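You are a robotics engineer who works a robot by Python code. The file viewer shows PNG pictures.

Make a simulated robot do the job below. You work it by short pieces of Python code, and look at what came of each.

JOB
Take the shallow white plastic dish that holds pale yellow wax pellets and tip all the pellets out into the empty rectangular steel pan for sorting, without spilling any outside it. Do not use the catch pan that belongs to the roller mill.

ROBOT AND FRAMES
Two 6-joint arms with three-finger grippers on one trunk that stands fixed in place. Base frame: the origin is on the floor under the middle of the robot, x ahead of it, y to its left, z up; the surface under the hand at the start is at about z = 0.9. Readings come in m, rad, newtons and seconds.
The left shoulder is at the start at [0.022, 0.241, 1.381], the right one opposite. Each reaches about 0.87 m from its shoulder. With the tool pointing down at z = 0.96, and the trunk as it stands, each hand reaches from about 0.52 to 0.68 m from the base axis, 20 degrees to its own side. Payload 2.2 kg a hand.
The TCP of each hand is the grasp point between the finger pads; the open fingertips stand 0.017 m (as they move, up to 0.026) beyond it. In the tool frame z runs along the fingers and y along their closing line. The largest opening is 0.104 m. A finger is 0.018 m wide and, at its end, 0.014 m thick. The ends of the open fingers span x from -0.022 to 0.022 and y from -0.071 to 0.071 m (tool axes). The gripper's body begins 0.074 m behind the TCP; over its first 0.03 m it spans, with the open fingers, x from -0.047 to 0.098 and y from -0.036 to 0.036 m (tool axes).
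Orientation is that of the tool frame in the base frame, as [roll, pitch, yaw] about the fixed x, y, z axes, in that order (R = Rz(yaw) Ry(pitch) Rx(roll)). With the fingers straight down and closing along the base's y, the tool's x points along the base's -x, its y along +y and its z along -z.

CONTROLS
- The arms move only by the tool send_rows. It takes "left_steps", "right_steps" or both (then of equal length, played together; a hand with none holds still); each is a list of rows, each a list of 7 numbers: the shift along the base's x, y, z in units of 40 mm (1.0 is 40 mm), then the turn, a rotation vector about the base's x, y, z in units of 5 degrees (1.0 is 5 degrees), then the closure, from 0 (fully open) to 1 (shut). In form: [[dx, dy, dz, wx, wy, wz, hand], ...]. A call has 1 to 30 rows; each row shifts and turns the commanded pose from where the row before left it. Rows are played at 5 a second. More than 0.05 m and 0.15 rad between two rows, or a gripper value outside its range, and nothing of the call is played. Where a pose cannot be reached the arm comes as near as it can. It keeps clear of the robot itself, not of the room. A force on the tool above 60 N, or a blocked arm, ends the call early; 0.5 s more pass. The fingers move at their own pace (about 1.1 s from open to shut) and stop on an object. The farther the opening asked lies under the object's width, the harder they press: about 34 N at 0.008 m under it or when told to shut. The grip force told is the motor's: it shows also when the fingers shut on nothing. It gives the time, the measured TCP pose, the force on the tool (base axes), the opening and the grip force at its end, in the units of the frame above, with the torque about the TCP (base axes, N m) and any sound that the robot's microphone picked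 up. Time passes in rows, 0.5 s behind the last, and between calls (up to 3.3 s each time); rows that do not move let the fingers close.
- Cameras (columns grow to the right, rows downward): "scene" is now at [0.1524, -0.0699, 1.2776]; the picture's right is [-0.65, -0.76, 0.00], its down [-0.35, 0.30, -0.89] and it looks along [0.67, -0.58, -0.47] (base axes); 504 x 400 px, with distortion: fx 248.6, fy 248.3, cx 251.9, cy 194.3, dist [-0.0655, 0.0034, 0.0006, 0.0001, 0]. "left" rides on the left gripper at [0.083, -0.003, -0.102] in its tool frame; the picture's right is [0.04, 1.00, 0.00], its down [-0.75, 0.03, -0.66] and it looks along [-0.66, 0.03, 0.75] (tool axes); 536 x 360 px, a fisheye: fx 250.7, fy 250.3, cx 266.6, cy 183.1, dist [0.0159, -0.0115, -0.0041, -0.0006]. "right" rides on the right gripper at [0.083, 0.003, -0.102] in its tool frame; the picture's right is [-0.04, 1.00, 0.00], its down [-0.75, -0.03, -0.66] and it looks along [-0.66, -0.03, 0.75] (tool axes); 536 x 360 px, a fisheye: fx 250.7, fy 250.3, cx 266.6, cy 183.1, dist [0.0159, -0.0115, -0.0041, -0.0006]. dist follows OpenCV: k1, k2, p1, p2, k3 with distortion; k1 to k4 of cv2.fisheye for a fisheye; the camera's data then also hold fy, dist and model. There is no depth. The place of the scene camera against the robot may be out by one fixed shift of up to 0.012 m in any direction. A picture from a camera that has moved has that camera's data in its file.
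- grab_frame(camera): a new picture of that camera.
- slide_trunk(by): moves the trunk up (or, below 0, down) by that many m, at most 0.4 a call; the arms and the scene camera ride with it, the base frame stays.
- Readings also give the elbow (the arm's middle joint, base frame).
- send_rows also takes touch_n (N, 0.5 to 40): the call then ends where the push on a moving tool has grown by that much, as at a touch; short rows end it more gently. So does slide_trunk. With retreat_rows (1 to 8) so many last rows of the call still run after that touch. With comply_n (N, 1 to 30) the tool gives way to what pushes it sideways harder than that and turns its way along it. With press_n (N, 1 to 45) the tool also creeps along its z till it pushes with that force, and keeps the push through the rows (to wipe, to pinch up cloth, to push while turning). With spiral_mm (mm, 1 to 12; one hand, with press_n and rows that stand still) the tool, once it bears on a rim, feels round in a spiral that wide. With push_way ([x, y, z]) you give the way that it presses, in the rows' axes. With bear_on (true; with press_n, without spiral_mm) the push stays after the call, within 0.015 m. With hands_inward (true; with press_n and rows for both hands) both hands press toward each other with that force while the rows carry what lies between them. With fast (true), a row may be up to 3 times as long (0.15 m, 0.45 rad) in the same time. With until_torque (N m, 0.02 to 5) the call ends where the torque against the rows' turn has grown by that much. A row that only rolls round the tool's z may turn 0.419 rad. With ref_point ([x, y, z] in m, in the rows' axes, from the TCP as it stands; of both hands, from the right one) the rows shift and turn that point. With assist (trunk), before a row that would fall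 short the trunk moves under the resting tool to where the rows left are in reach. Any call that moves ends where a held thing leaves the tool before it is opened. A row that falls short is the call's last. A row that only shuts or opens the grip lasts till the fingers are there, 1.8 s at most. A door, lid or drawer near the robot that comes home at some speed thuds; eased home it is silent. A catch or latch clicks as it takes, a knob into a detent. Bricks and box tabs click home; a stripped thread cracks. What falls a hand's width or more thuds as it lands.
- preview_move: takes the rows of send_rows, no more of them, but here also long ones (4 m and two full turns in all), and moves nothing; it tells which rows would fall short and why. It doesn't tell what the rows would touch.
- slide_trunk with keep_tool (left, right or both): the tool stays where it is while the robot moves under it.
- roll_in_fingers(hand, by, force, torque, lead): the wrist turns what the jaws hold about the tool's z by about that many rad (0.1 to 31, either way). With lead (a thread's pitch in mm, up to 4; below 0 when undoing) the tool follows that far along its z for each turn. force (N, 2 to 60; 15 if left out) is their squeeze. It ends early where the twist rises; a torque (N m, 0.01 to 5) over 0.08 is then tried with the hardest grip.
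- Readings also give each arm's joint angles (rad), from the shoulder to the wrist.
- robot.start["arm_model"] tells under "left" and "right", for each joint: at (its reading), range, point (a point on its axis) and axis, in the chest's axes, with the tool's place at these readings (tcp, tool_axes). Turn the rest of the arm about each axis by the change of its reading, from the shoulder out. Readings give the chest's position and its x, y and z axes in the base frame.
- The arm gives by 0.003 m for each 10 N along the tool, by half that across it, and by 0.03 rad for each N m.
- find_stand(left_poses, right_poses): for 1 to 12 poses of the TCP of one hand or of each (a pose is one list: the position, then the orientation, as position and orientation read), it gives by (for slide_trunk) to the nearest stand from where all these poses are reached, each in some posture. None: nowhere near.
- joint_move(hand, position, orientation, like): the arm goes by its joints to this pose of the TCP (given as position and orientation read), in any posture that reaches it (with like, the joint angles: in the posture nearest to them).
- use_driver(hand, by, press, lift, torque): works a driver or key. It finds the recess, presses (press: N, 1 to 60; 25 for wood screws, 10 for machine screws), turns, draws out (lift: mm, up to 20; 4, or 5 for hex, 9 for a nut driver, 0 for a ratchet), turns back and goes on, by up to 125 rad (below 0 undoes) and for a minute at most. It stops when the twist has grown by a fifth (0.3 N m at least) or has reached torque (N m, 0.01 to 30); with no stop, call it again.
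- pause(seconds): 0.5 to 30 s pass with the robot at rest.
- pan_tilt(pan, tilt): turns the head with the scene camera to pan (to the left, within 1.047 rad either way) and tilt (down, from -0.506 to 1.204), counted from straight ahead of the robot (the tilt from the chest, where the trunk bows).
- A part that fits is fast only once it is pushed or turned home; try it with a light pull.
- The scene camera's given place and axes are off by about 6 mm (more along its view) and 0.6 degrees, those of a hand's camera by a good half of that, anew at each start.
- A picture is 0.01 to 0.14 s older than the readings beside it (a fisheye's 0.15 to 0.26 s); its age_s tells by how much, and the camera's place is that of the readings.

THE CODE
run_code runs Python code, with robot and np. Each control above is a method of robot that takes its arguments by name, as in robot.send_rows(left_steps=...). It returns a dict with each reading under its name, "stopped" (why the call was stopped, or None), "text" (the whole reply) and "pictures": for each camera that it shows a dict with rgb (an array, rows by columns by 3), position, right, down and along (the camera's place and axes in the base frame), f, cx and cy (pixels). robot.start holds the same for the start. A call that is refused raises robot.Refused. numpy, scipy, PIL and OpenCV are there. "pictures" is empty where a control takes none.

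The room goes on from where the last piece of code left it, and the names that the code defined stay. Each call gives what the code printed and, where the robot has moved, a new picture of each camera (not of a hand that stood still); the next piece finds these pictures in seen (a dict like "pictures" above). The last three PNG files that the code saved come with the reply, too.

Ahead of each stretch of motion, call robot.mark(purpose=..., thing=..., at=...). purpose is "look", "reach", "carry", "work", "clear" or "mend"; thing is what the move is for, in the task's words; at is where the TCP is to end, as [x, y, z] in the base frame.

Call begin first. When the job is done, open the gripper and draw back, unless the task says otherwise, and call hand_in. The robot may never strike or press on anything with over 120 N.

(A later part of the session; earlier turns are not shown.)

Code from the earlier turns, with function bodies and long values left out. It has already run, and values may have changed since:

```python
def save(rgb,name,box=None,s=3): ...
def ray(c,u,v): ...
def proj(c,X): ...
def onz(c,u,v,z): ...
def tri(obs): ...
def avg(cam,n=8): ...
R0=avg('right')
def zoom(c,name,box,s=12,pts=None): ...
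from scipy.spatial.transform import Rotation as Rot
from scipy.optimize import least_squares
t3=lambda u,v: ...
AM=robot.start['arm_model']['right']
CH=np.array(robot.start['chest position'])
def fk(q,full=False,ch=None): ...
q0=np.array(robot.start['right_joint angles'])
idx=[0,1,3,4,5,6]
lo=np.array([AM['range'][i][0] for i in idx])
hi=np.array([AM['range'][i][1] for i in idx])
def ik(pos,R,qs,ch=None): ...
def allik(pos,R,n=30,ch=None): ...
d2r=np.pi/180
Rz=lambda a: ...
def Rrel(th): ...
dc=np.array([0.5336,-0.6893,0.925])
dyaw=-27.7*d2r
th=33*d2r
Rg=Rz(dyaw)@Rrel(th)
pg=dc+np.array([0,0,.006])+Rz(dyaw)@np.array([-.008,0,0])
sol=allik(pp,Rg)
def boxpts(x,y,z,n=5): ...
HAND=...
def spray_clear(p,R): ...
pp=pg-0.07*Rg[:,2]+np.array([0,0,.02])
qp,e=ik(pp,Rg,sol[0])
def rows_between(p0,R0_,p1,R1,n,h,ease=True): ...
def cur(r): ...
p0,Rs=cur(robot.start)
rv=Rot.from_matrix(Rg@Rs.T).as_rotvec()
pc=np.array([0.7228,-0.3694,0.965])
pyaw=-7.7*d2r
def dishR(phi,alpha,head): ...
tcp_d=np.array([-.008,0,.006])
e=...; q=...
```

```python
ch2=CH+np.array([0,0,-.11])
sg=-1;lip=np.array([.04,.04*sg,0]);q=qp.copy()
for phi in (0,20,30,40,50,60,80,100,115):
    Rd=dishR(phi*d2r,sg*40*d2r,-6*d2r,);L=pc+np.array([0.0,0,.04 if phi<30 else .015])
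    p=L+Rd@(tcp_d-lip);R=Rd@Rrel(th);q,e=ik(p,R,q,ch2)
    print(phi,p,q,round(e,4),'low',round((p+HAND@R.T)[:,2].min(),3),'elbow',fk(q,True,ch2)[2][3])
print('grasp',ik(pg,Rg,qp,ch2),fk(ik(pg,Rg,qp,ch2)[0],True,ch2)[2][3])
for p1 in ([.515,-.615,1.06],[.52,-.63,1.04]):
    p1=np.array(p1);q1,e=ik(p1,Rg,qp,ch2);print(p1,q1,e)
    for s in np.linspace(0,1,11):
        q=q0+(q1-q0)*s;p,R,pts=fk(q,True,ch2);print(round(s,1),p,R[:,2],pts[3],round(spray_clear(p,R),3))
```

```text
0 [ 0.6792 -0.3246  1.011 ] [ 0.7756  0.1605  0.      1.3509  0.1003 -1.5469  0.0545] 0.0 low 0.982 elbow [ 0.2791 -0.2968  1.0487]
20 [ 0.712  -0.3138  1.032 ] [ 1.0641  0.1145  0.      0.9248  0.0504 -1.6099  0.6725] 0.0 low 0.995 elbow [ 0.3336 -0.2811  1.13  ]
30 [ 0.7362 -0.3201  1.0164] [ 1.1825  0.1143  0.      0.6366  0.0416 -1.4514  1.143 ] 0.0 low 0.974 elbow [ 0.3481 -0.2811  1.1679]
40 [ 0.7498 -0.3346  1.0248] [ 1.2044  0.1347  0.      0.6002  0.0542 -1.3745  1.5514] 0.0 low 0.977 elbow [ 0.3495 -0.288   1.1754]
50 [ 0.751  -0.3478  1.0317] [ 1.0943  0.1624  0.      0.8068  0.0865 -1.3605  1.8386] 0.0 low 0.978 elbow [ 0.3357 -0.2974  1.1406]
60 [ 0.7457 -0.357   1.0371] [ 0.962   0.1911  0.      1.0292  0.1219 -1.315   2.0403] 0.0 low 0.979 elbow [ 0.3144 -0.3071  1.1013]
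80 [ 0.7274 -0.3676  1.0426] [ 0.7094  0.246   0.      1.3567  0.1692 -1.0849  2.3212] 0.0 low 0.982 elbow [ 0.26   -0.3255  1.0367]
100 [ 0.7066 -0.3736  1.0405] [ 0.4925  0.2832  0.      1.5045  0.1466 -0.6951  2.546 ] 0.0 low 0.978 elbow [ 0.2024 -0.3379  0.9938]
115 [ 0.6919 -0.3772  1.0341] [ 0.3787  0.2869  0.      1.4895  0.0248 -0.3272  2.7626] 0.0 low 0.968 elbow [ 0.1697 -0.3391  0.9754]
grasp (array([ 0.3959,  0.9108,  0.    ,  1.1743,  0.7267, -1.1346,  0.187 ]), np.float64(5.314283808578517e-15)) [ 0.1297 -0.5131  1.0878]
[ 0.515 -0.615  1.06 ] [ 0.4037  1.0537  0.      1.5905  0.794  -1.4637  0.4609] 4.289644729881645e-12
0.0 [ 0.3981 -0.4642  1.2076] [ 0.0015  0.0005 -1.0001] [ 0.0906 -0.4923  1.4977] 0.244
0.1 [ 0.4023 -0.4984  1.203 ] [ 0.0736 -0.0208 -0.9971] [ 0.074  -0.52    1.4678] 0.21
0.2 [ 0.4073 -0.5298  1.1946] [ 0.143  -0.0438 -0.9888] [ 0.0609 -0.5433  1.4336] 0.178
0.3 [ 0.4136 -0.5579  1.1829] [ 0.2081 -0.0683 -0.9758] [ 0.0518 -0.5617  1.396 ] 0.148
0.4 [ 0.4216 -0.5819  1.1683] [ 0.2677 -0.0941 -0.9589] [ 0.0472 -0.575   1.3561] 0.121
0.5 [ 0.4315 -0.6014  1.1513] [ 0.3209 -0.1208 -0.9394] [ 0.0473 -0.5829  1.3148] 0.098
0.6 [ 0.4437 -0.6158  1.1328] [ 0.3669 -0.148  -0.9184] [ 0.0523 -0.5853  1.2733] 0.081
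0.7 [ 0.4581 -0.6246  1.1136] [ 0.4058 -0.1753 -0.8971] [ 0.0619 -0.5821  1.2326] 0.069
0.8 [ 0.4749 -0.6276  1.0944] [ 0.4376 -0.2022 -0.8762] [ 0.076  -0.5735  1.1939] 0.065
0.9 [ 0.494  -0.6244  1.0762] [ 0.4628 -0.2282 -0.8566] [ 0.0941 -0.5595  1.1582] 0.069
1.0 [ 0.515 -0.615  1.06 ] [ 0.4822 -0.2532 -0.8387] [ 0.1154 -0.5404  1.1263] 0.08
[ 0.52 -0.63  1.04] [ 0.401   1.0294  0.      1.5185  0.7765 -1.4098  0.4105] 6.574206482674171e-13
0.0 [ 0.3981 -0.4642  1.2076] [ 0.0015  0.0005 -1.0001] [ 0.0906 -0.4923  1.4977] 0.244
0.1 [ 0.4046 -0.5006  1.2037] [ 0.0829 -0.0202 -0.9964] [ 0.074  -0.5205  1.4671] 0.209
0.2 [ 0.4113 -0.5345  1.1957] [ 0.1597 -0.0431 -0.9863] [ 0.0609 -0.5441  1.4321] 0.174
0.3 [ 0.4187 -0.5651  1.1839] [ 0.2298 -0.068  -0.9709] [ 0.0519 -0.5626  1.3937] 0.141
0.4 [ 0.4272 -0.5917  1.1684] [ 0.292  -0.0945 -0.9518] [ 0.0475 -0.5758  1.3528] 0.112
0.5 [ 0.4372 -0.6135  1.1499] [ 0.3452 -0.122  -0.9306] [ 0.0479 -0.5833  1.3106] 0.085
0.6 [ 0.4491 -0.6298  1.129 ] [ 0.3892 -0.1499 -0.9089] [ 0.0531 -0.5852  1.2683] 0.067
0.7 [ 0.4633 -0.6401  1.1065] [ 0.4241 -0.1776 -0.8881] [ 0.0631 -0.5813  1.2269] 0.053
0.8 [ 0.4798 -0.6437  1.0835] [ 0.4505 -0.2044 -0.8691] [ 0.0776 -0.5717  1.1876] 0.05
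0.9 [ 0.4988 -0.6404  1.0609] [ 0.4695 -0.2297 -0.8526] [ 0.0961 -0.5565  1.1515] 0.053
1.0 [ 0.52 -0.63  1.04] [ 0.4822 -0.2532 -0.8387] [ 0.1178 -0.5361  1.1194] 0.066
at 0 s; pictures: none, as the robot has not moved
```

```python
p1=np.array([.513,-.636,1.03])
ch2=CH+np.array([0,0,-.09])
q1,e=ik(p1,Rg,qp,ch2)
print(min(spray_clear(*fk(q0+(q1-q0)*s,False,ch2)) for s in np.linspace(0,1,21)))
robot.mark(purpose='reach',thing='white plastic dish of wax pellets',at=[float(a) for a in pg])
r=robot.slide_trunk(by=-0.09);print(r['text'])
if not r['stopped']:
    r=robot.joint_move(hand='right',position=p1.tolist(),orientation=Rot.from_matrix(Rg).as_euler('xyz').tolist(),like=q1.tolist());print(r['text'])
```

```text
0.04606431576031243
clock: 1.7
left_position: [0.6154, 0.2418, 0.9978]
left_orientation: [3.142, 0.001, 3.14]
left_ft_force: [0.5, -0.1, 0.9]
left_torque: [0.03, 0.0, 0.0]
left_width: 0.1042
left_gripper_force: 0.1
left_joint angles: [0.934, 0.0, 0.0, 1.1, 0.0, -2.009, 0.0]
left_elbow: [0.3149, 0.2396, 1.1055]
right_position: [0.398, -0.4637, 1.2273]
right_orientation: [-3.141, 0.001, 3.141]
right_ft_force: [-0.4, 0.4, -0.3]
right_torque: [-0.03, -0.02, -0.01]
right_width: 0.1041
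right_gripper_force: 0.1
right_joint angles: [-0.126, 2.309, 0.0, 1.801, 2.269, -1.271, 0.176]
right_elbow: [0.0919, -0.4964, 1.5126]
trunk travel left (down, up): [-0.483, 0.259]
chest position: [0.0075, 0.0011, 1.2912]
chest axes: [[0.9997, 0.0, -0.0241], [0.0, 1.0, 0.0001], [0.0241, -0.0001, 0.9997]]
head pan, tilt: [-0.709, 0.483]
clock: 5.2
left_position: [0.6159, 0.2411, 0.9975]
left_orientation: [3.142, -0.001, 3.14]
left_ft_force: [-0.2, 0.3, 0.3]
left_torque: [0.01, -0.01, -0.01]
left_width: 0.1042
left_gripper_force: 0.1
left_joint angles: [0.932, 0.0, 0.0, 1.101, 0.0, -2.011, 0.0]
left_elbow: [0.3142, 0.2412, 1.1032]
right_position: [0.5124, -0.6366, 1.0298]
right_orientation: [3.141, 0.573, 2.66]
right_ft_force: [0.0, 0.3, 0.2]
right_torque: [0.0, 0.0, 0.01]
right_width: 0.1041
right_gripper_force: 0.1
right_joint angles: [0.311, 1.066, 0.0, 1.52, 0.817, -1.311, 0.435]
right_elbow: [0.1006, -0.5417, 1.1368]
trunk travel left (down, up): [-0.483, 0.259]
chest position: [0.0071, -0.0009, 1.2908]
chest axes: [[0.9997, 0.0, -0.0245], [0.0, 1.0, 0.0002], [0.0245, -0.0002, 0.9997]]
head pan, tilt: [-0.709, 0.483]
at 5 s; pictures: scene, right, left
```

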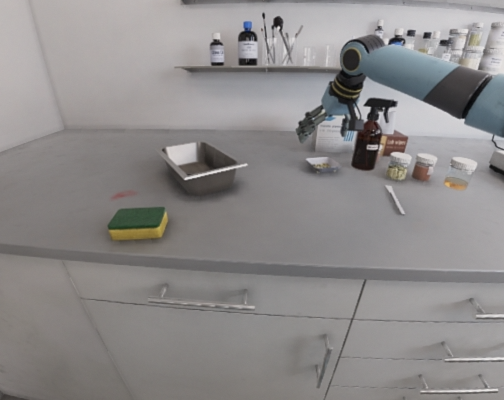

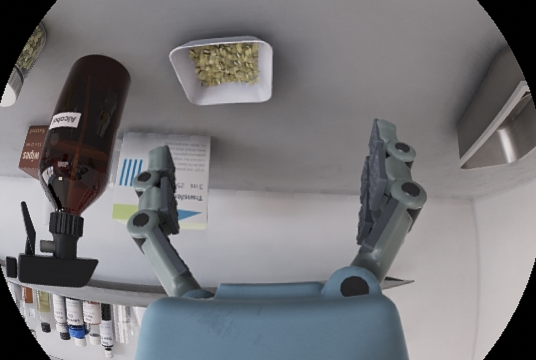

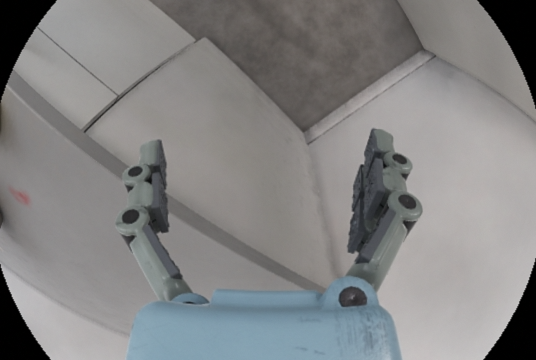

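```python
CH=np.array(r['chest position']);CA=np.array(r['chest axes']).T
R1=avg('right');S1=avg('scene')
print({a:b for a,b in R1.items() if a!='rgb'})
def rim(c,yaw,w,rad,n=12,w2=None):
    w2=w if w2 is None else w2
    pts=[]
    for k,(sx,sy) in enumerate([(1,1),(-1,1),(-1,-1),(1,-1)]):
        for a in np.linspace(0,np.pi/2,n)+k*np.pi/2:
            pts.append([sx*(w/2-rad)+rad*np.cos(a),sy*(w2/2-rad)+rad*np.sin(a),0])
    pts=np.array(pts+[pts[0]]);out=[]
    for a,b in zip(pts[:-1],pts[1:]):
        m=max(1,int(np.linalg.norm(b-a)/.002))
        out+= [a+(b-a)*s for s in np.arange(m)/m]
    return np.array(out)@Rz(yaw).T+c
zoom(R1,'a.png',(160,25,285,115),10,proj(R1,rim(dc,dyaw,.0855,.01,4)))
zoom(S1,'b.png',(280,30,430,190),6)
zoom(R1,'c.png',(110,100,440,310),4)
```

```text
{'position': array([ 0.4036, -0.5757,  1.0714]), 'right': array([0.4908, 0.871 , 0.0224]), 'down': array([ 0.2312, -0.1549,  0.9605]), 'along': array([ 0.8401, -0.4662, -0.2774]), 'f': 250.7, 'cx': 266.6, 'cy': 183.1, 'fy': 250.3, 'dist': array([ 0.0159, -0.0115, -0.0041, -0.0006]), 'model': 'fisheye', 'age_s': 0.2}
at 5 s; pictures: a.png, b.png, c.png
```

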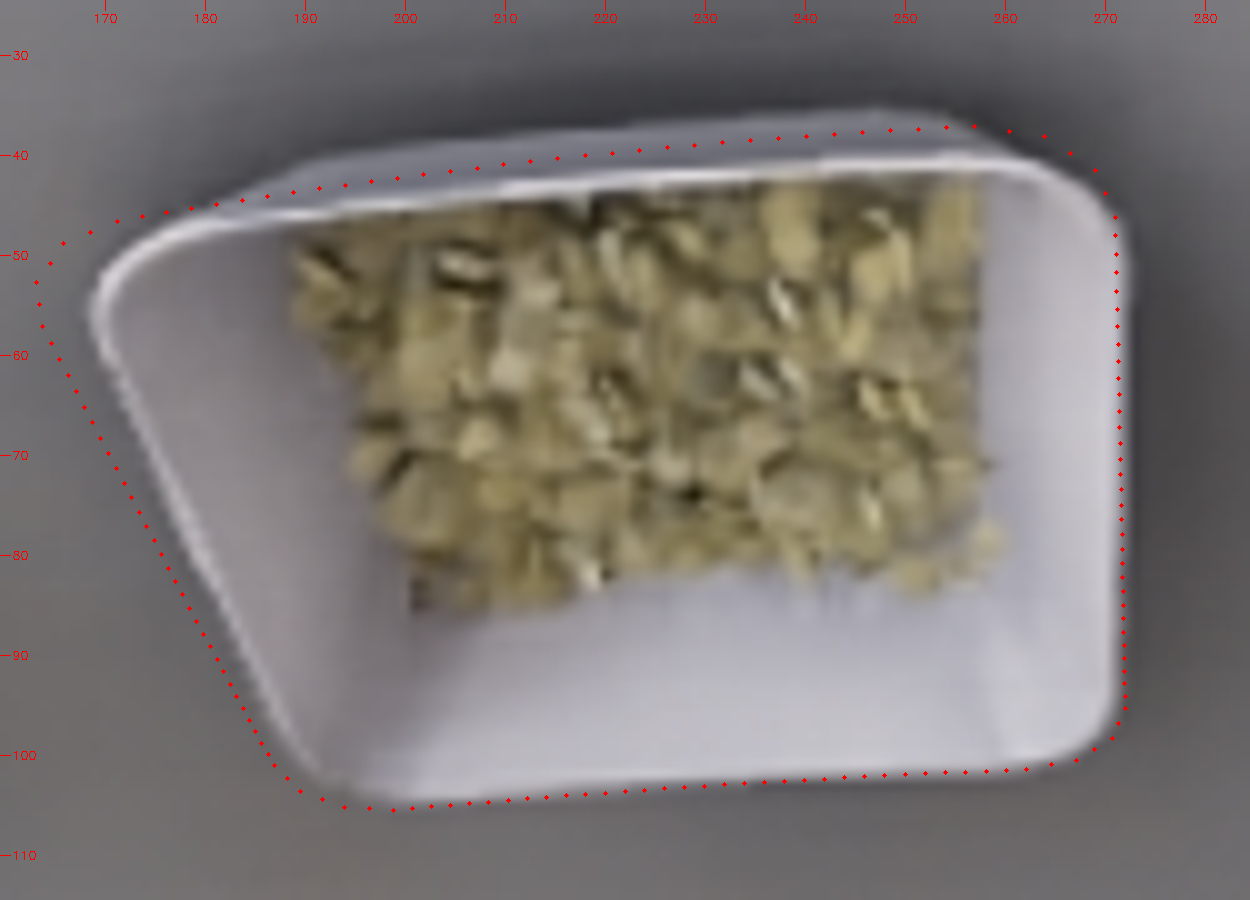

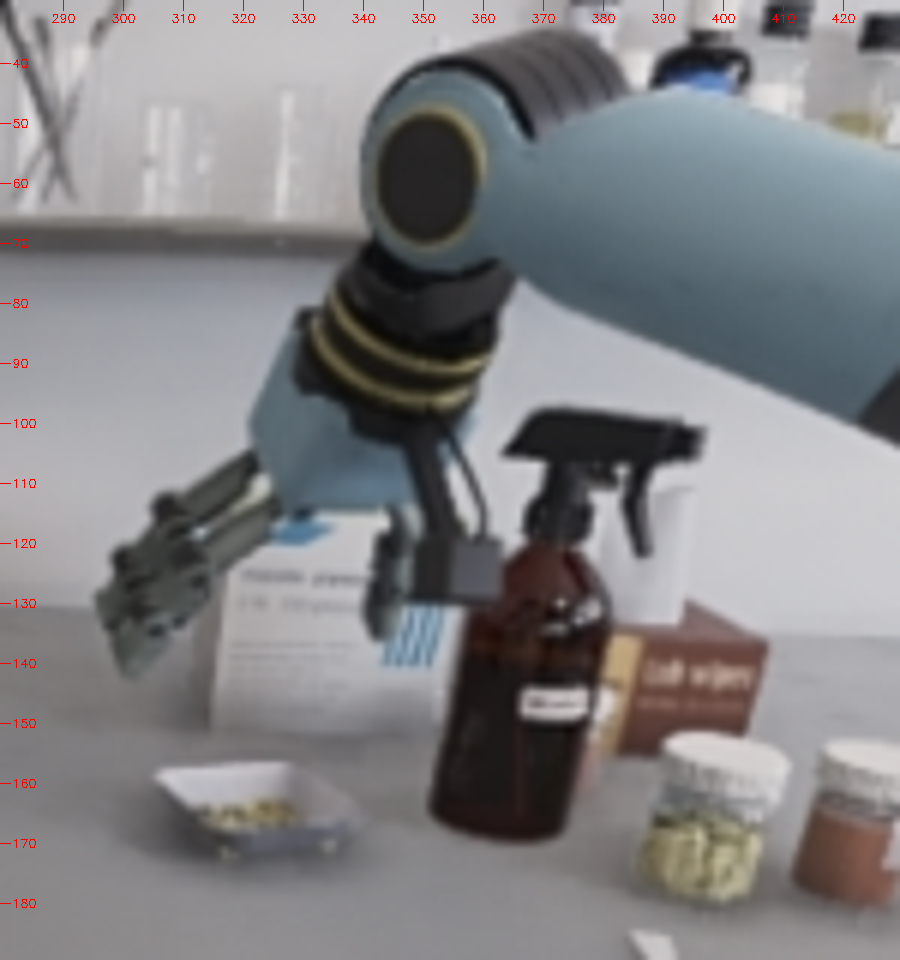

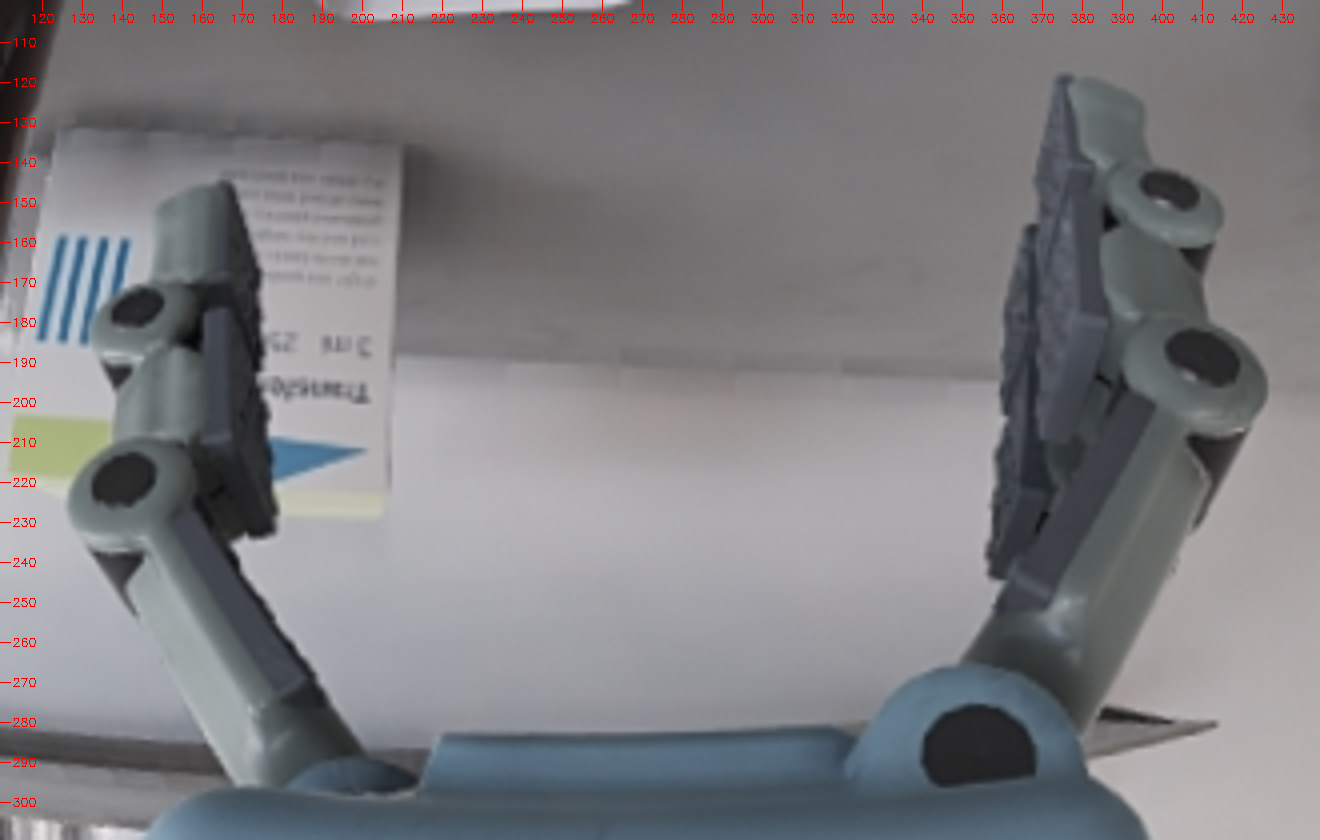

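```python
z1=lambda x,y:(160+x/10-.5,25+y/10-.5)
z0=lambda x,y:(140+x/16-.5,85+y/16-.5)
E1=[z1(*p) for p in [(300,211),(500,188),(700,170),(900,157),(1000,156),(1070,178),(1115,218),(1130,280),(1126,450),(1122,600),(1117,710),(1085,750),(1020,768),(800,777),(600,790),(420,802),(335,790),(290,755),(225,630),(150,465),(98,345),(89,305),(110,262),(180,228)]]
E0=[z0(*p) for p in [(350,160),(540,222),(660,268),(760,315),(805,380),(770,500),(735,620),(690,750),(620,803),(450,752),(300,697),(200,655),(157,570),(192,430),(222,300),(245,200)]]
def sd(P,c,yaw,w,rad,w2=None):
    w2=w if w2 is None else w2
    q=np.abs(((P-c)@Rz(yaw))[:,:2])-(np.array([w,w2])/2-rad)
    return np.linalg.norm(np.maximum(q,0),axis=1)+np.minimum(q.max(1),0)-rad
def fit(sets,z=None):
    def f(x):
        zz=x[2] if z is None else z
        return np.concatenate([wt*sd(np.array([onz(c,*p,zz) for p in E]),np.r_[x[:2],zz],x[3],x[4],x[5],x[6]) for c,E,wt in sets])*1000
    s=least_squares(f,np.r_[dc,dyaw,.085,.012,.085]);return s.x,np.sqrt(np.mean(s.fun**2))
x,e=fit([(R1,E1,1),(R0,E0,.5)]);print(x,x[3]/d2r,e)
for z in (.92,.925,.93):
    x,e=fit([(R1,E1,1)],z);print(z,x,x[3]/d2r,e)
    x,e=fit([(R0,E0,1)],z);print('  R0',x,x[3]/d2r,e)
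zc=lambda x,y:(110+x/4-.5,100+y/4-.5)
print('box corner',tri([(R1,*zc(403,145)),(R0,*t3(428,462))]),tri([(R1,*zc(58,128)),(R0,*t3(314,388))]))
pT,RT=cur(r)
tips=np.array([[.009,-.052,.017],[-.009,-.052,.017],[.022,.052,.017],[.004,.052,.017],[-.004,.052,.017],[-.022,.052,.017]])
print(proj(R1,pT+tips@RT.T), zc(230,181),zc(1059,76),zc(1025,228))
```

```text
[ 0.5353 -0.6887  0.9246 -0.5029  0.0834  0.0124  0.0836] -28.81356166772262 0.5436647442022178
0.92 [ 0.5396 -0.6922  7.7512 -0.5052  0.0854  0.012   0.0858] -28.9452390626799 0.18770709916823003
  R0 [  0.5362  -0.6911 -68.701   -0.4924   0.0875   0.0146   0.0861] -28.211852618403068 0.30732683858075693
0.925 [ 0.5351 -0.6884 37.7856 -0.5052  0.0826  0.0116  0.083 ] -28.945238294454022 0.18150805361872047
  R0 [ 0.534  -0.6888 29.5945 -0.4924  0.0866  0.0144  0.0853] -28.211853804071517 0.3042535702025952
0.93 [  0.5306  -0.6845 -55.049   -0.5052   0.0797   0.0112   0.0801] -28.945239198636152 0.17530900807470529
  R0 [  0.5318  -0.6865 -30.4749  -0.4924   0.0857   0.0143   0.0844] -28.211853597795916 0.30118030181486544
box corner (array([ 0.6474, -0.8054,  0.903 ]), [0.0012520256353440438, 0.001252025635343942]) (array([ 0.557 , -0.8987,  0.9032]), [0.0009695773236615456, 0.0009695773236615467])
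[[176.1864 145.9571]
 [183.2512 170.0123]
 [358.8555 119.9023]
 [353.959  147.1599]
 [351.795  158.2087]
 [347.0593 180.7631]] (167.0, 144.75) (374.25, 118.5) (365.75, 156.5)
at 5 s; pictures: none, as the robot has not moved
```

```python
from scipy.interpolate import CubicSpline
from scipy.spatial.transform import Slerp
dyaw=-28.9*d2r
dc=np.array([.5353,-.6887,.9246])+Rz(dyaw)@np.array([0,-.0012,0])
th=31*d2r
Rg=Rz(dyaw)@Rrel(th);tcp_d=np.array([-.010,0,.010]);pg=dc+Rz(dyaw)@tcp_d
def to_rows(poses,h):
    hs=np.broadcast_to(h,len(poses)-1)
    return [[float(a) for a in np.r_[(b[0]-a[0])/.04,Rot.from_matrix(b[1]@a[1].T).as_rotvec()/(5*d2r),hh]] for a,b,hh in zip(poses[:-1],poses[1:],hs)]
def bez(P,s):
    P=[np.array(p,float) for p in P]
    while len(P)>1: P=[a+(b-a)*s for a,b in zip(P[:-1],P[1:])]
    return P[0]
def path(P,Ra,Rb,n):
    rv=Rot.from_matrix(Rb@Ra.T).as_rotvec()
    return [(bez(P,s),Rot.from_rotvec(rv*s).as_matrix()@Ra) for s in (1-np.cos(np.pi*np.linspace(0,1,n+1)))/2]
def show(r): print({k:r[k] for k in r if k.startswith('right') or k in('stopped','clock','chest position')}, [l for l in r['text'].split('\n') if 'sound' in l.lower() or 'hear' in l.lower() or 'short' in l.lower()])
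p2=pg-0.034*Rg[:,2]
poses=path([pT,p2-0.04*Rg[:,2],p2],RT,Rg,7)
print([round(spray_clear(*p),3) for p in poses])
robot.mark(purpose='reach',thing='white plastic dish of wax pellets',at=pg.tolist())
r=robot.send_rows(right_steps=to_rows(poses,0));show(r);print(p2,pg)
```

```text
[np.float64(0.058), np.float64(0.055), np.float64(0.047), np.float64(0.037), np.float64(0.028), np.float64(0.023), np.float64(0.019), np.float64(0.019)]
{'stopped': None, 'clock': 7.7, 'right_position': [0.5114, -0.6758, 0.963], 'right_orientation': [-3.141, 0.544, 2.632], 'right_ft_force': [0.3, 0.8, -1.0], 'right_torque': [-0.02, 0.01, 0.05], 'right_width': 0.1041, 'right_gripper_force': 0.1, 'right_joint angles': [0.325, 0.983, 0.0, 1.299, 0.777, -1.189, 0.3], 'right_elbow': [0.1126, -0.5266, 1.1197], "right joints allow a turn about the tool's z of": [2.618, -3.316], 'chest position': [0.0071, -0.0009, 1.2908]} []
[ 0.5106 -0.6765  0.9637] [ 0.526  -0.6849  0.9346]
at 8 s; pictures: scene, right
```

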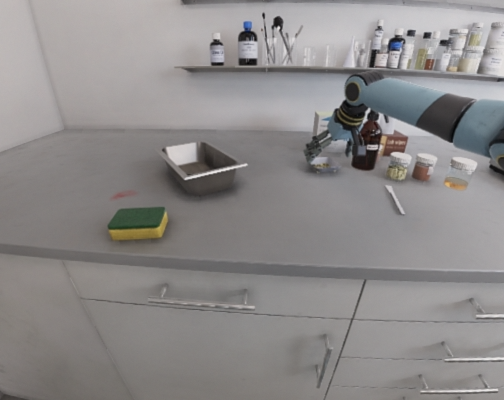

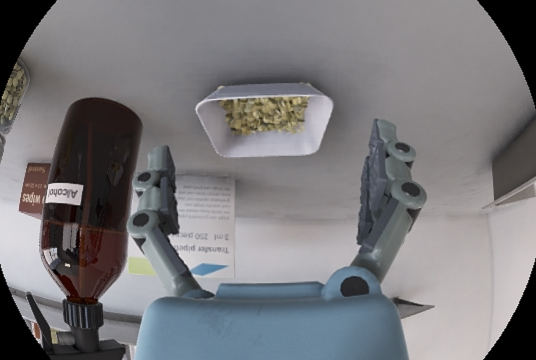

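```python
R2=avg('right');S2=avg('scene');pT2,RT2=cur(r)
dseen=np.array([.5353,-.6887,.9246])
zoom(R2,'a.png',(185,70,345,170),9,proj(R2,np.vstack([rim(dseen,dyaw,.0835,.012,4)])))
zoom(S2,'b.png',(280,80,400,190),8)
zoom(R2,'c.png',(130,110,410,260),5)
```

```text
at 8 s; pictures: a.png, b.png, c.png
```

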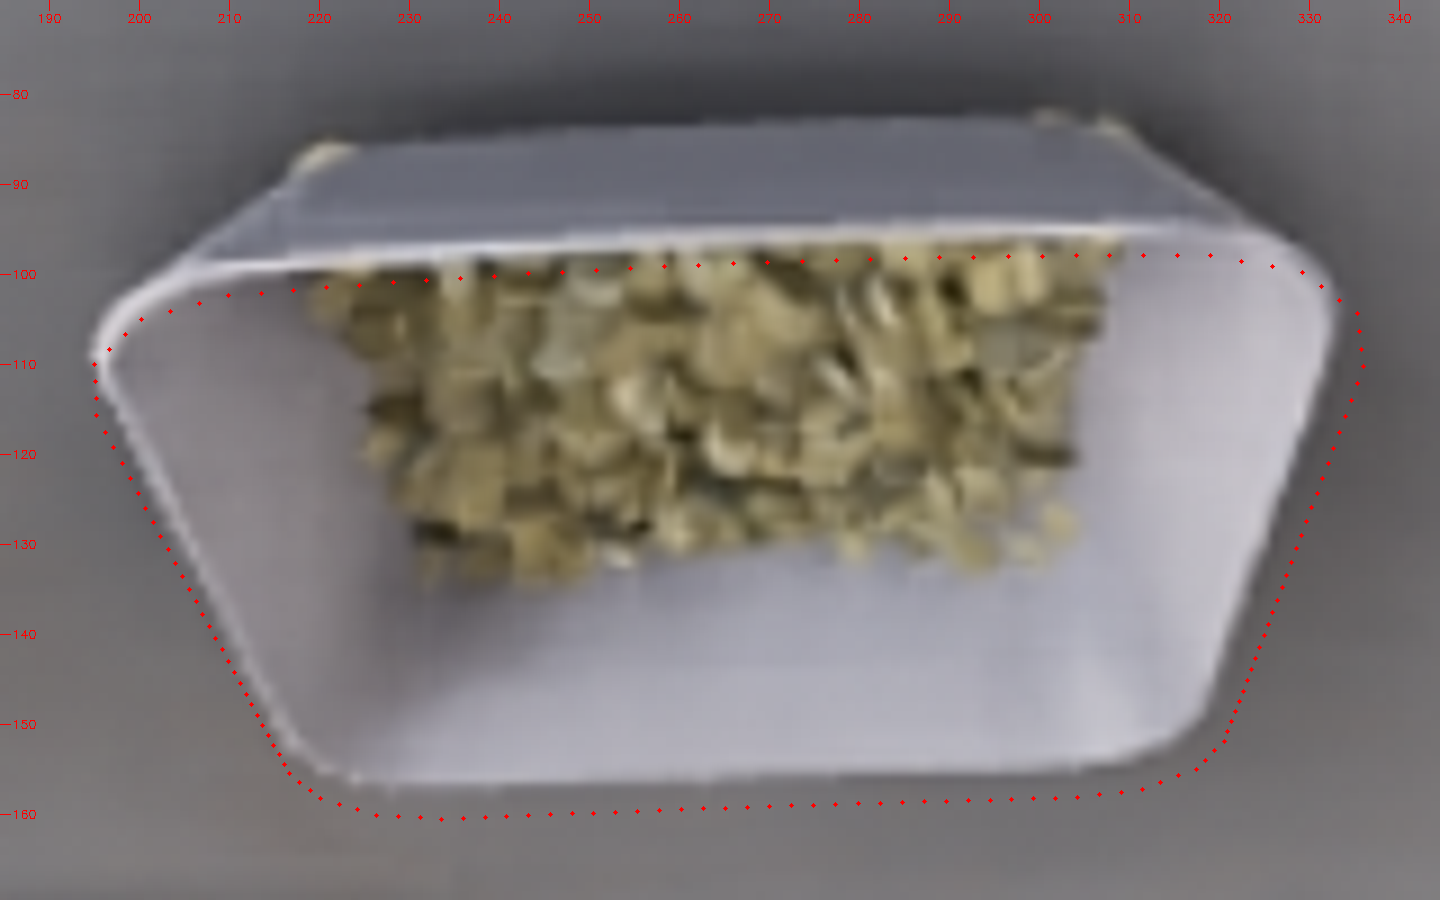

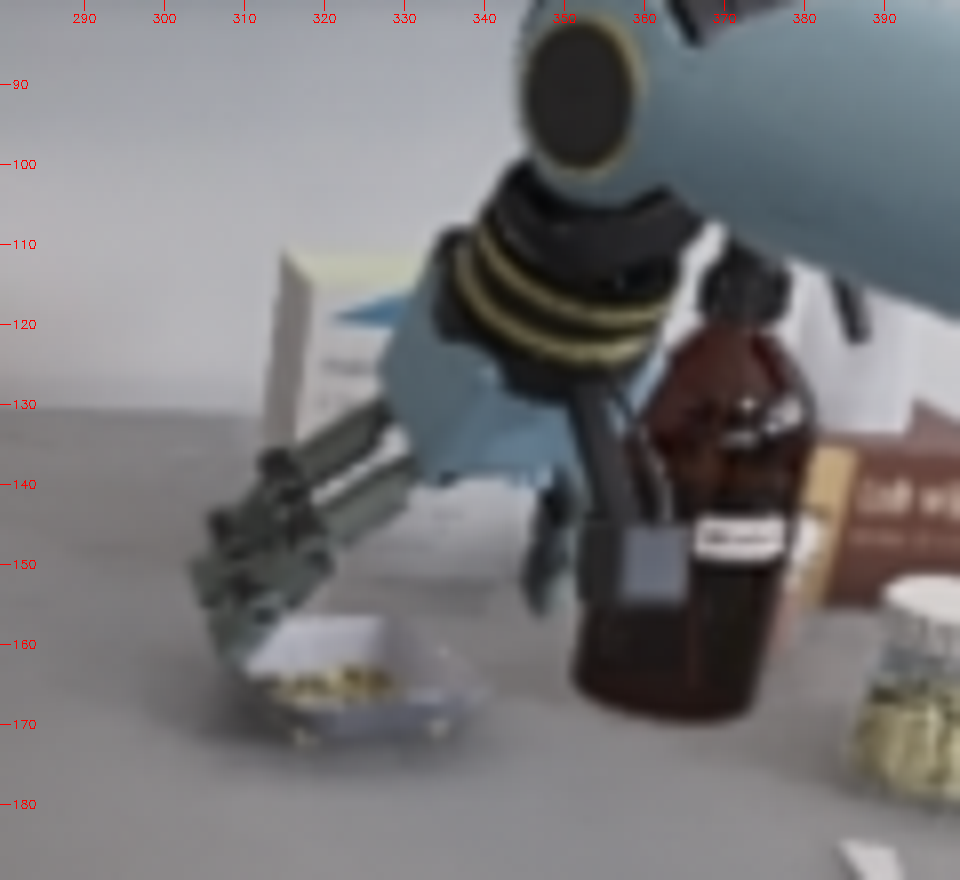

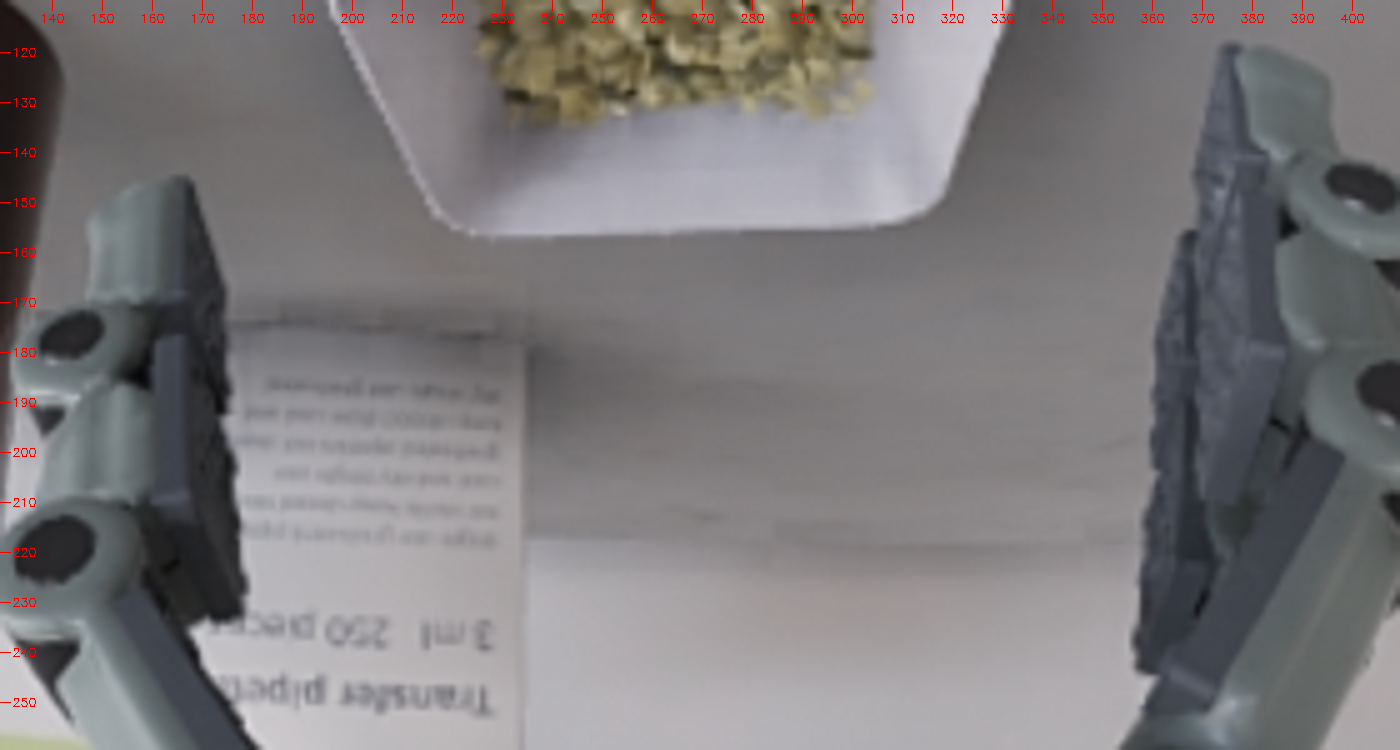

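```python
z2=lambda x,y:(185+x/9-.5,70+y/9-.5)
E2=[z2(*p) for p in [(230,260),(400,245),(700,229),(1000,221),(1200,221),(1290,245),(1333,310),(1280,490),(1230,640),(1200,722),(1150,755),(1050,769),(800,778),(550,786),(380,785),(310,765),(270,720),(190,570),(120,425),(92,355),(120,300)]]
B2=[z2(*p) for p in [(400,141),(600,128),(800,120),(980,116)]]
B1=[z1(*p) for p in [(400,143),(600,124),(800,109)]]
x,e=fit([(R1,E1,1),(R2,E2,1)]);print(x,x[3]/d2r,e)
box=[t3(428,462),zc(403,145),(130+525/5-.5,110+341/5-.5)]
def corr(c,Rt,dt,dr):
    c=dict(c);M=Rot.from_rotvec(Rt@dr).as_matrix();c['position']=c['position']+Rt@dt
    for k in('right','down','along'):c[k]=M@c[k]
    return c
def f(x):
    dt,dr=x[7:10],x[10:13];cs=[corr(c,Rt,dt,dr) for c,Rt in((R0,Rs),(R1,RT),(R2,RT2))];out=[]
    for c,E,wt in zip(cs,(E0,E1,E2),(.3,.6,.6)):
        out.append(wt*1000*sd(np.array([onz(c,*p,x[2]) for p in E]),x[:3],x[3],x[4],x[5],x[6]))
    zt=x[13]
    for c,p in zip(cs,box): out.append((proj(c,[x[14],x[15],zt])[0]-p)/1.0)
    for c,B in zip(cs[1:],(B1,B2)): out.append([700*(((onz(c,*p,zt)-x[:3])@Rz(x[3]))[0]+x[16]) for p in B])
    tp=np.array([[.009,-x[17],.017],[.022,x[17],.017],[-.004,x[17],.017]])
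    out.append((proj(cs[2],pT2+tp@RT2.T)-np.array([(167,144.7),(374.25,118.5),(365.75,156.5)])).ravel()/2)
    out+= [dt/.002,dr/.004,[(x[17]-.057)/.001]]
    return np.concatenate(out)
s=least_squares(f,np.r_[x,np.zeros(6),.9,.647,-.805,.03,.057],x_scale=.01);X=s.x
print(X[:7],X[3]/d2r,'dt',X[7:10],'dr',X[10:13],'table',X[13],X[14:],np.sqrt(np.mean(s.fun**2)))
print(np.sqrt(np.diag(np.linalg.inv(s.jac.T@s.jac))))
```

```text
[ 0.5428 -0.6947  0.9164 -0.5056  0.0879  0.0128  0.0877] -28.968096255232687 0.3578833638168642
[ 0.5419 -0.6965  0.9192 -0.5059  0.088   0.0129  0.0873] -28.98449191106345 dt [-0.0012 -0.0014 -0.001 ] dr [ 0.0032 -0.0037  0.0008] table 0.9011395210227796 [ 0.6539 -0.813   0.0338  0.0587] 0.40515880089228284
[0.0017 0.0014 0.0012 0.0127 0.0012 0.0017 0.0011 0.0009 0.0008 0.0013 0.0027 0.003  0.0031 0.0022 0.004  0.0035 0.0025 0.0007]
at 8 s; pictures: none, as the robot has not moved
```

```python
c2=corr(R2,RT2,X[7:10],X[10:13]);c1=corr(R1,RT,X[7:10],X[10:13])
C=X[:3];Rd0=Rz(X[3])
for c,zf,pairs,B in((c2,z2,[[(190,255),(288,181)],[(1240,215),(1140,143)]],B2),(c1,z1,[[(215,212),(300,165)],[(1010,150),(955,121)]],B1)):
    for a,b in pairs:
        o,d1=ray(c,*zf(*a));_,d2=ray(c,*zf(*b));n=np.cross(d1,d2)
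        depth=(n@(C-o))/n[2];slope=np.arctan2(depth,.044)
        hs=np.linspace(.01,.035,251);err=[abs(np.mean([((onz(c,*p,C[2]-h)-C)@Rd0)[0] for p in B])+.0437*(1-h/depth)) for h in hs]
        print('apex',depth,'slope',slope/d2r,'h',hs[np.argmin(err)])
for i,h in enumerate((.019,.022,.025)):
    b=-np.mean([((onz(c2,*p,C[2]-h)-C)@Rd0)[0] for p in B2]);b1=-np.mean([((onz(c1,*p,C[2]-h)-C)@Rd0)[0] for p in B1]);print(h,b,b1)
    zoom(R2,'abc'[i]+'.png',(185,70,345,170),7,proj(c2,np.vstack([rim(C,X[3],X[4],X[5],4,X[6]),rim(C-[0,0,h],X[3],2*b,X[5]*b/.044,4)])))
print(tri([(c1,*box[1]),(c2,*box[2])]),tri([(R1,*box[1]),(R2,*box[2])]))
```

```text
apex 0.0784983947681775 slope 60.728453356939035 h 0.0183
apex 0.08258568064835023 slope 61.95220094383105 h 0.0175
apex 0.08631365582393402 slope 62.988936490826944 h 0.0159
apex 0.07974160098337045 slope 61.11086572691823 h 0.018099999999999998
0.019 0.03267293097178241 0.03303284659039856
0.022 0.029130551458917003 0.03049755460920529
0.025 0.02558817194605165 0.02796226262801207
(array([ 0.6573, -0.8157,  0.8994]), [0.00017598012176439374, 0.00017598012176460627]) (array([ 0.6571, -0.8126,  0.8968]), [6.065247169374345e-05, 6.065247169405365e-05])
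at 8 s; pictures: a.png, b.png, c.png
```

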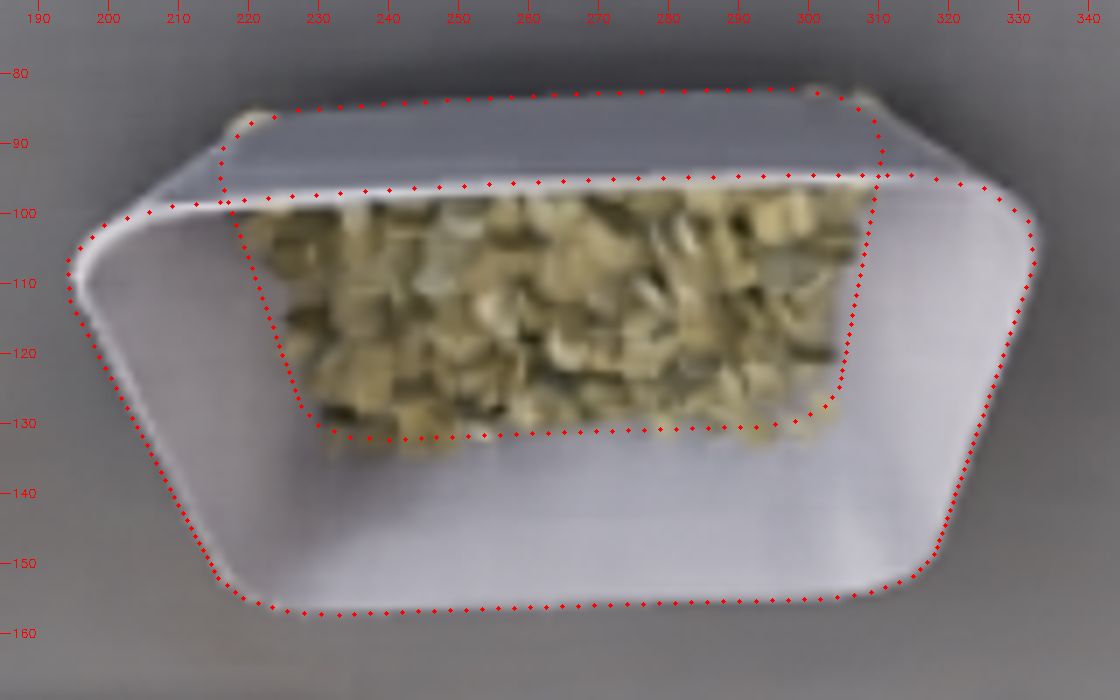

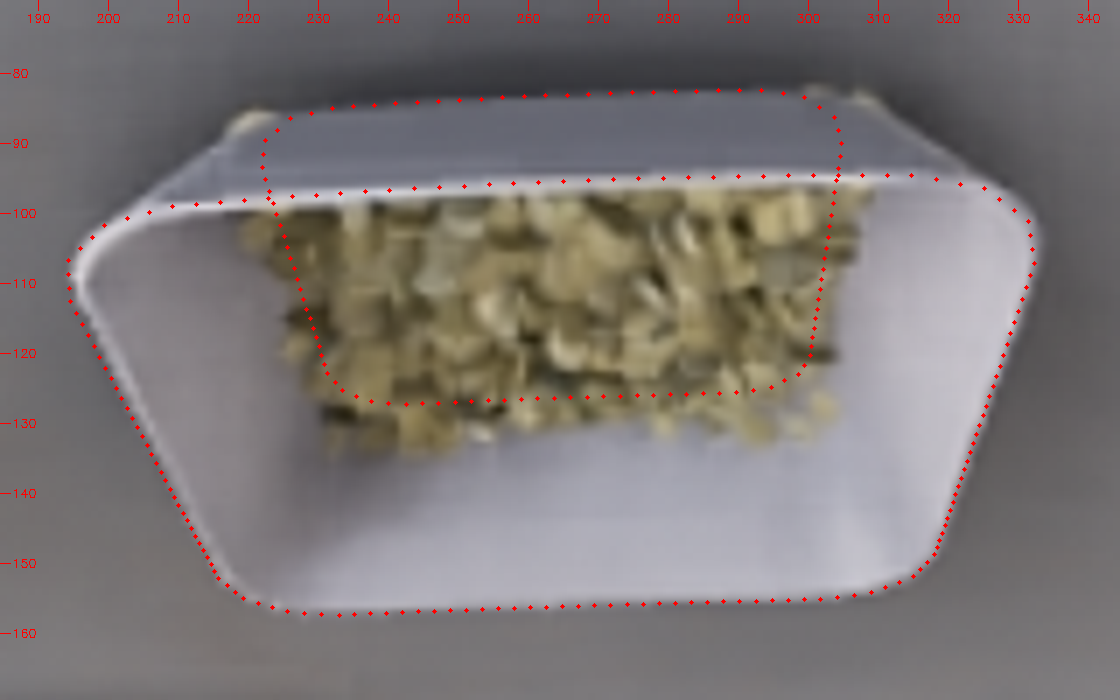

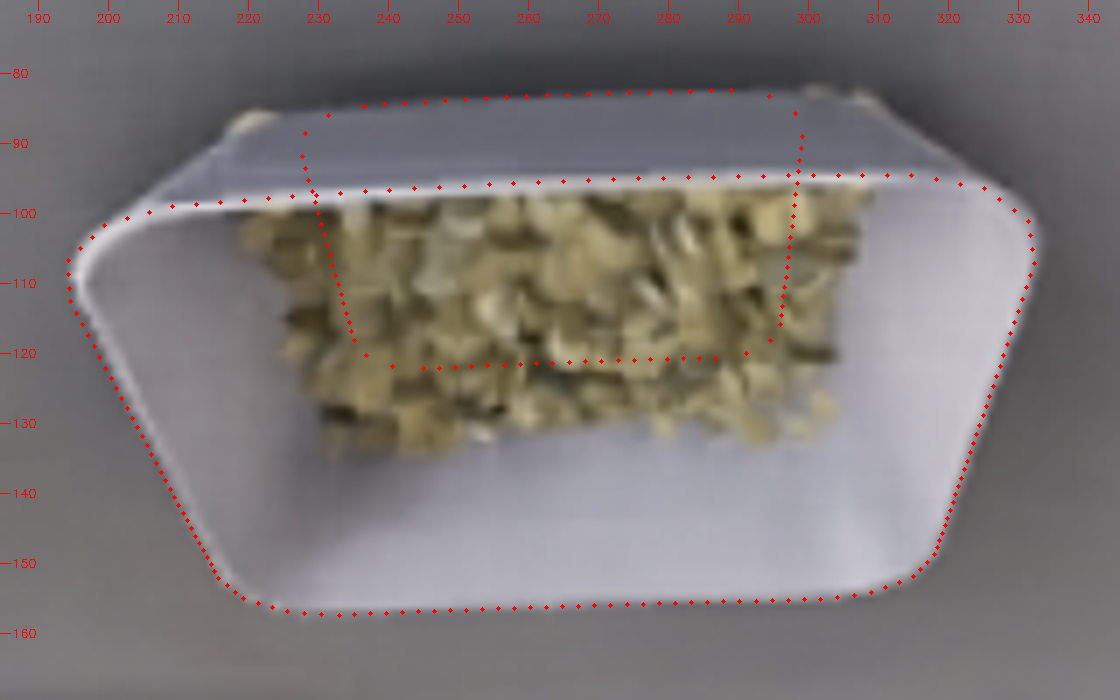

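```python
dyaw=-29.0*d2r;dc=np.array([.5422,-.6967,.9187]);th=24*d2r
Rg=Rz(dyaw)@Rrel(th);tcp_d=np.array([-.009,0,.011]);pg=dc+Rz(dyaw)@tcp_d
qn=np.array(r['right_joint angles']);print(fk(qn)[0],pT2)
qg,e=ik(pg,Rg,qn);print(pg,qg,e,spray_clear(pg,Rg))
al=-40*d2r;lip=np.array([.041,-.041,0])
def dishR2(phi,az,al=al):
    a=np.array([np.cos(al),np.sin(al),0]);return Rz(az-al)@Rot.from_rotvec(np.cross([0,0,1],a)*phi).as_matrix()
Rp=Rz(pyaw);q=qg
KEY=[(0,-75,-.045,.042),(10,-92,-.04,.033),(20,-110,-.035,.024),(30,-126,-.03,.018),(40,-139,-.025,.014),(50,-148,-.018,.012),(60,-154,-.01,.012),(80,-160,0,.013),(100,-163,0,.016),(110,-164,0,.022)]
for phi,az,dx,dz in KEY:
    Rd=dishR2(phi*d2r,az*d2r);L=pc+Rp@np.array([dx,0,dz]);p=L+Rd@(tcp_d-lip);R=Rd@Rrel(th);q,e=ik(p,R,q)
    print(phi,p,q,round(e,4),'low',round((p+HAND@R.T)[:,2].min(),3),'elbow',fk(q,True)[2][3])
print('bottle edge',[((onz(c2,u,v,.9)-dc)@Rz(dyaw)) for u,v in((141,124),(135,112),(120,102),(95,97))])
```

```text
[ 0.511  -0.6762  0.9641] [ 0.5114 -0.6758  0.963 ]
[ 0.5343 -0.6923  0.9297] [ 0.6172  0.8215  0.      0.9248  0.6366 -1.2589  0.0489] 6.745016116247517e-09 0.014185499251856398
0 [ 0.6608 -0.3011  1.018 ] [ 0.8525  0.0209  0.      1.2613 -0.22   -1.7338  0.5229] 0.0 low 0.991 elbow [ 0.2999 -0.249   1.0811]
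10 [ 0.6846 -0.3023  1.0201] [ 1.0014  0.0502  0.      1.0024 -0.1212 -1.7117  0.86  ] 0.0 low 0.991 elbow [ 0.3277 -0.259   1.1242]
20 [ 0.7069 -0.3109  1.0215] [ 1.1111  0.092   0.      0.7918 -0.009  -1.6203  1.191 ] 0.0 low 0.985 elbow [ 0.3432 -0.2734  1.1586]
30 [ 0.7222 -0.3241  1.0249] [ 1.1268  0.1378  0.      0.7543  0.0957 -1.5344  1.4704] 0.0 low 0.983 elbow [ 0.3436 -0.2889  1.1644]
40 [ 0.7296 -0.3376  1.029 ] [ 1.0528  0.181   0.      0.8773  0.1832 -1.4687  1.7096] 0.0 low 0.98 elbow [ 0.3314 -0.3036  1.1425]
50 [ 0.7327 -0.3488  1.0336] [ 0.9503  0.2203  0.      1.0348  0.2558 -1.3803  1.8941] 0.0 low 0.98 elbow [ 0.3125 -0.3168  1.1137]
60 [ 0.7331 -0.3574  1.0385] [ 0.8441  0.2558  0.      1.1759  0.3144 -1.2574  2.0341] 0.0 low 0.981 elbow [ 0.2901 -0.3286  1.0864]
80 [ 0.7229 -0.3686  1.0436] [ 0.6246  0.3202  0.      1.3843  0.4153 -0.9132  2.214 ] 0.0 low 0.984 elbow [ 0.2357 -0.3498  1.039 ]
100 [ 0.7015 -0.3752  1.0428] [ 0.4295  0.3496  0.      1.4648  0.4865 -0.4592  2.302 ] 0.0 low 0.978 elbow [ 0.1817 -0.3594  1.0063]
110 [ 0.6914 -0.3776  1.044 ] [ 0.3705  0.3425  0.      1.4434  0.6079 -0.2145  2.222 ] 0.0 low 0.969 elbow [ 0.165  -0.357   0.9968]
bottle edge [array([ 0.0046, -0.1066, -0.0187]), array([-0.0142, -0.1025, -0.0187]), array([-0.0301, -0.1077, -0.0187]), array([-0.0422, -0.1247, -0.0187])]
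at 8 s; pictures: none, as the robot has not moved
```

```python
poses=path([pT2,pg+np.array([-.003,.0015,.018]),pg],RT2,Rg,8)
rows=to_rows(poses,[0,0,.06,.06,.06,.06,.06,.06])
r=robot.send_rows(right_steps=rows,touch_n=5);show(r);print(pg)
R3=avg('right');pT3,RT3=cur(r);c3=corr(R3,RT3,X[7:10],X[10:13])
zoom(R3,'a.png',(130,95,410,260),5,proj(c3,rim(dc,dyaw,.088,.0129,4)))
```

```text
{'stopped': None, 'clock': 10.3, 'right_position': [0.5336, -0.6923, 0.9296], 'right_orientation': [-3.138, 0.416, 2.639], 'right_ft_force': [0.1, -0.1, -0.2], 'right_torque': [0.0, -0.01, -0.01], 'right_width': 0.0981, 'right_gripper_force': 0.1, 'right_joint angles': [0.618, 0.824, 0.0, 0.927, 0.637, -1.264, 0.045], 'right_elbow': [0.1815, -0.4907, 1.1133], "right joints allow a turn about the tool's z of": [2.967, -2.967], 'chest position': [0.0072, -0.0009, 1.2908]} []
[ 0.5343 -0.6923  0.9297]
at 10 s; pictures: scene, right, a.png
```

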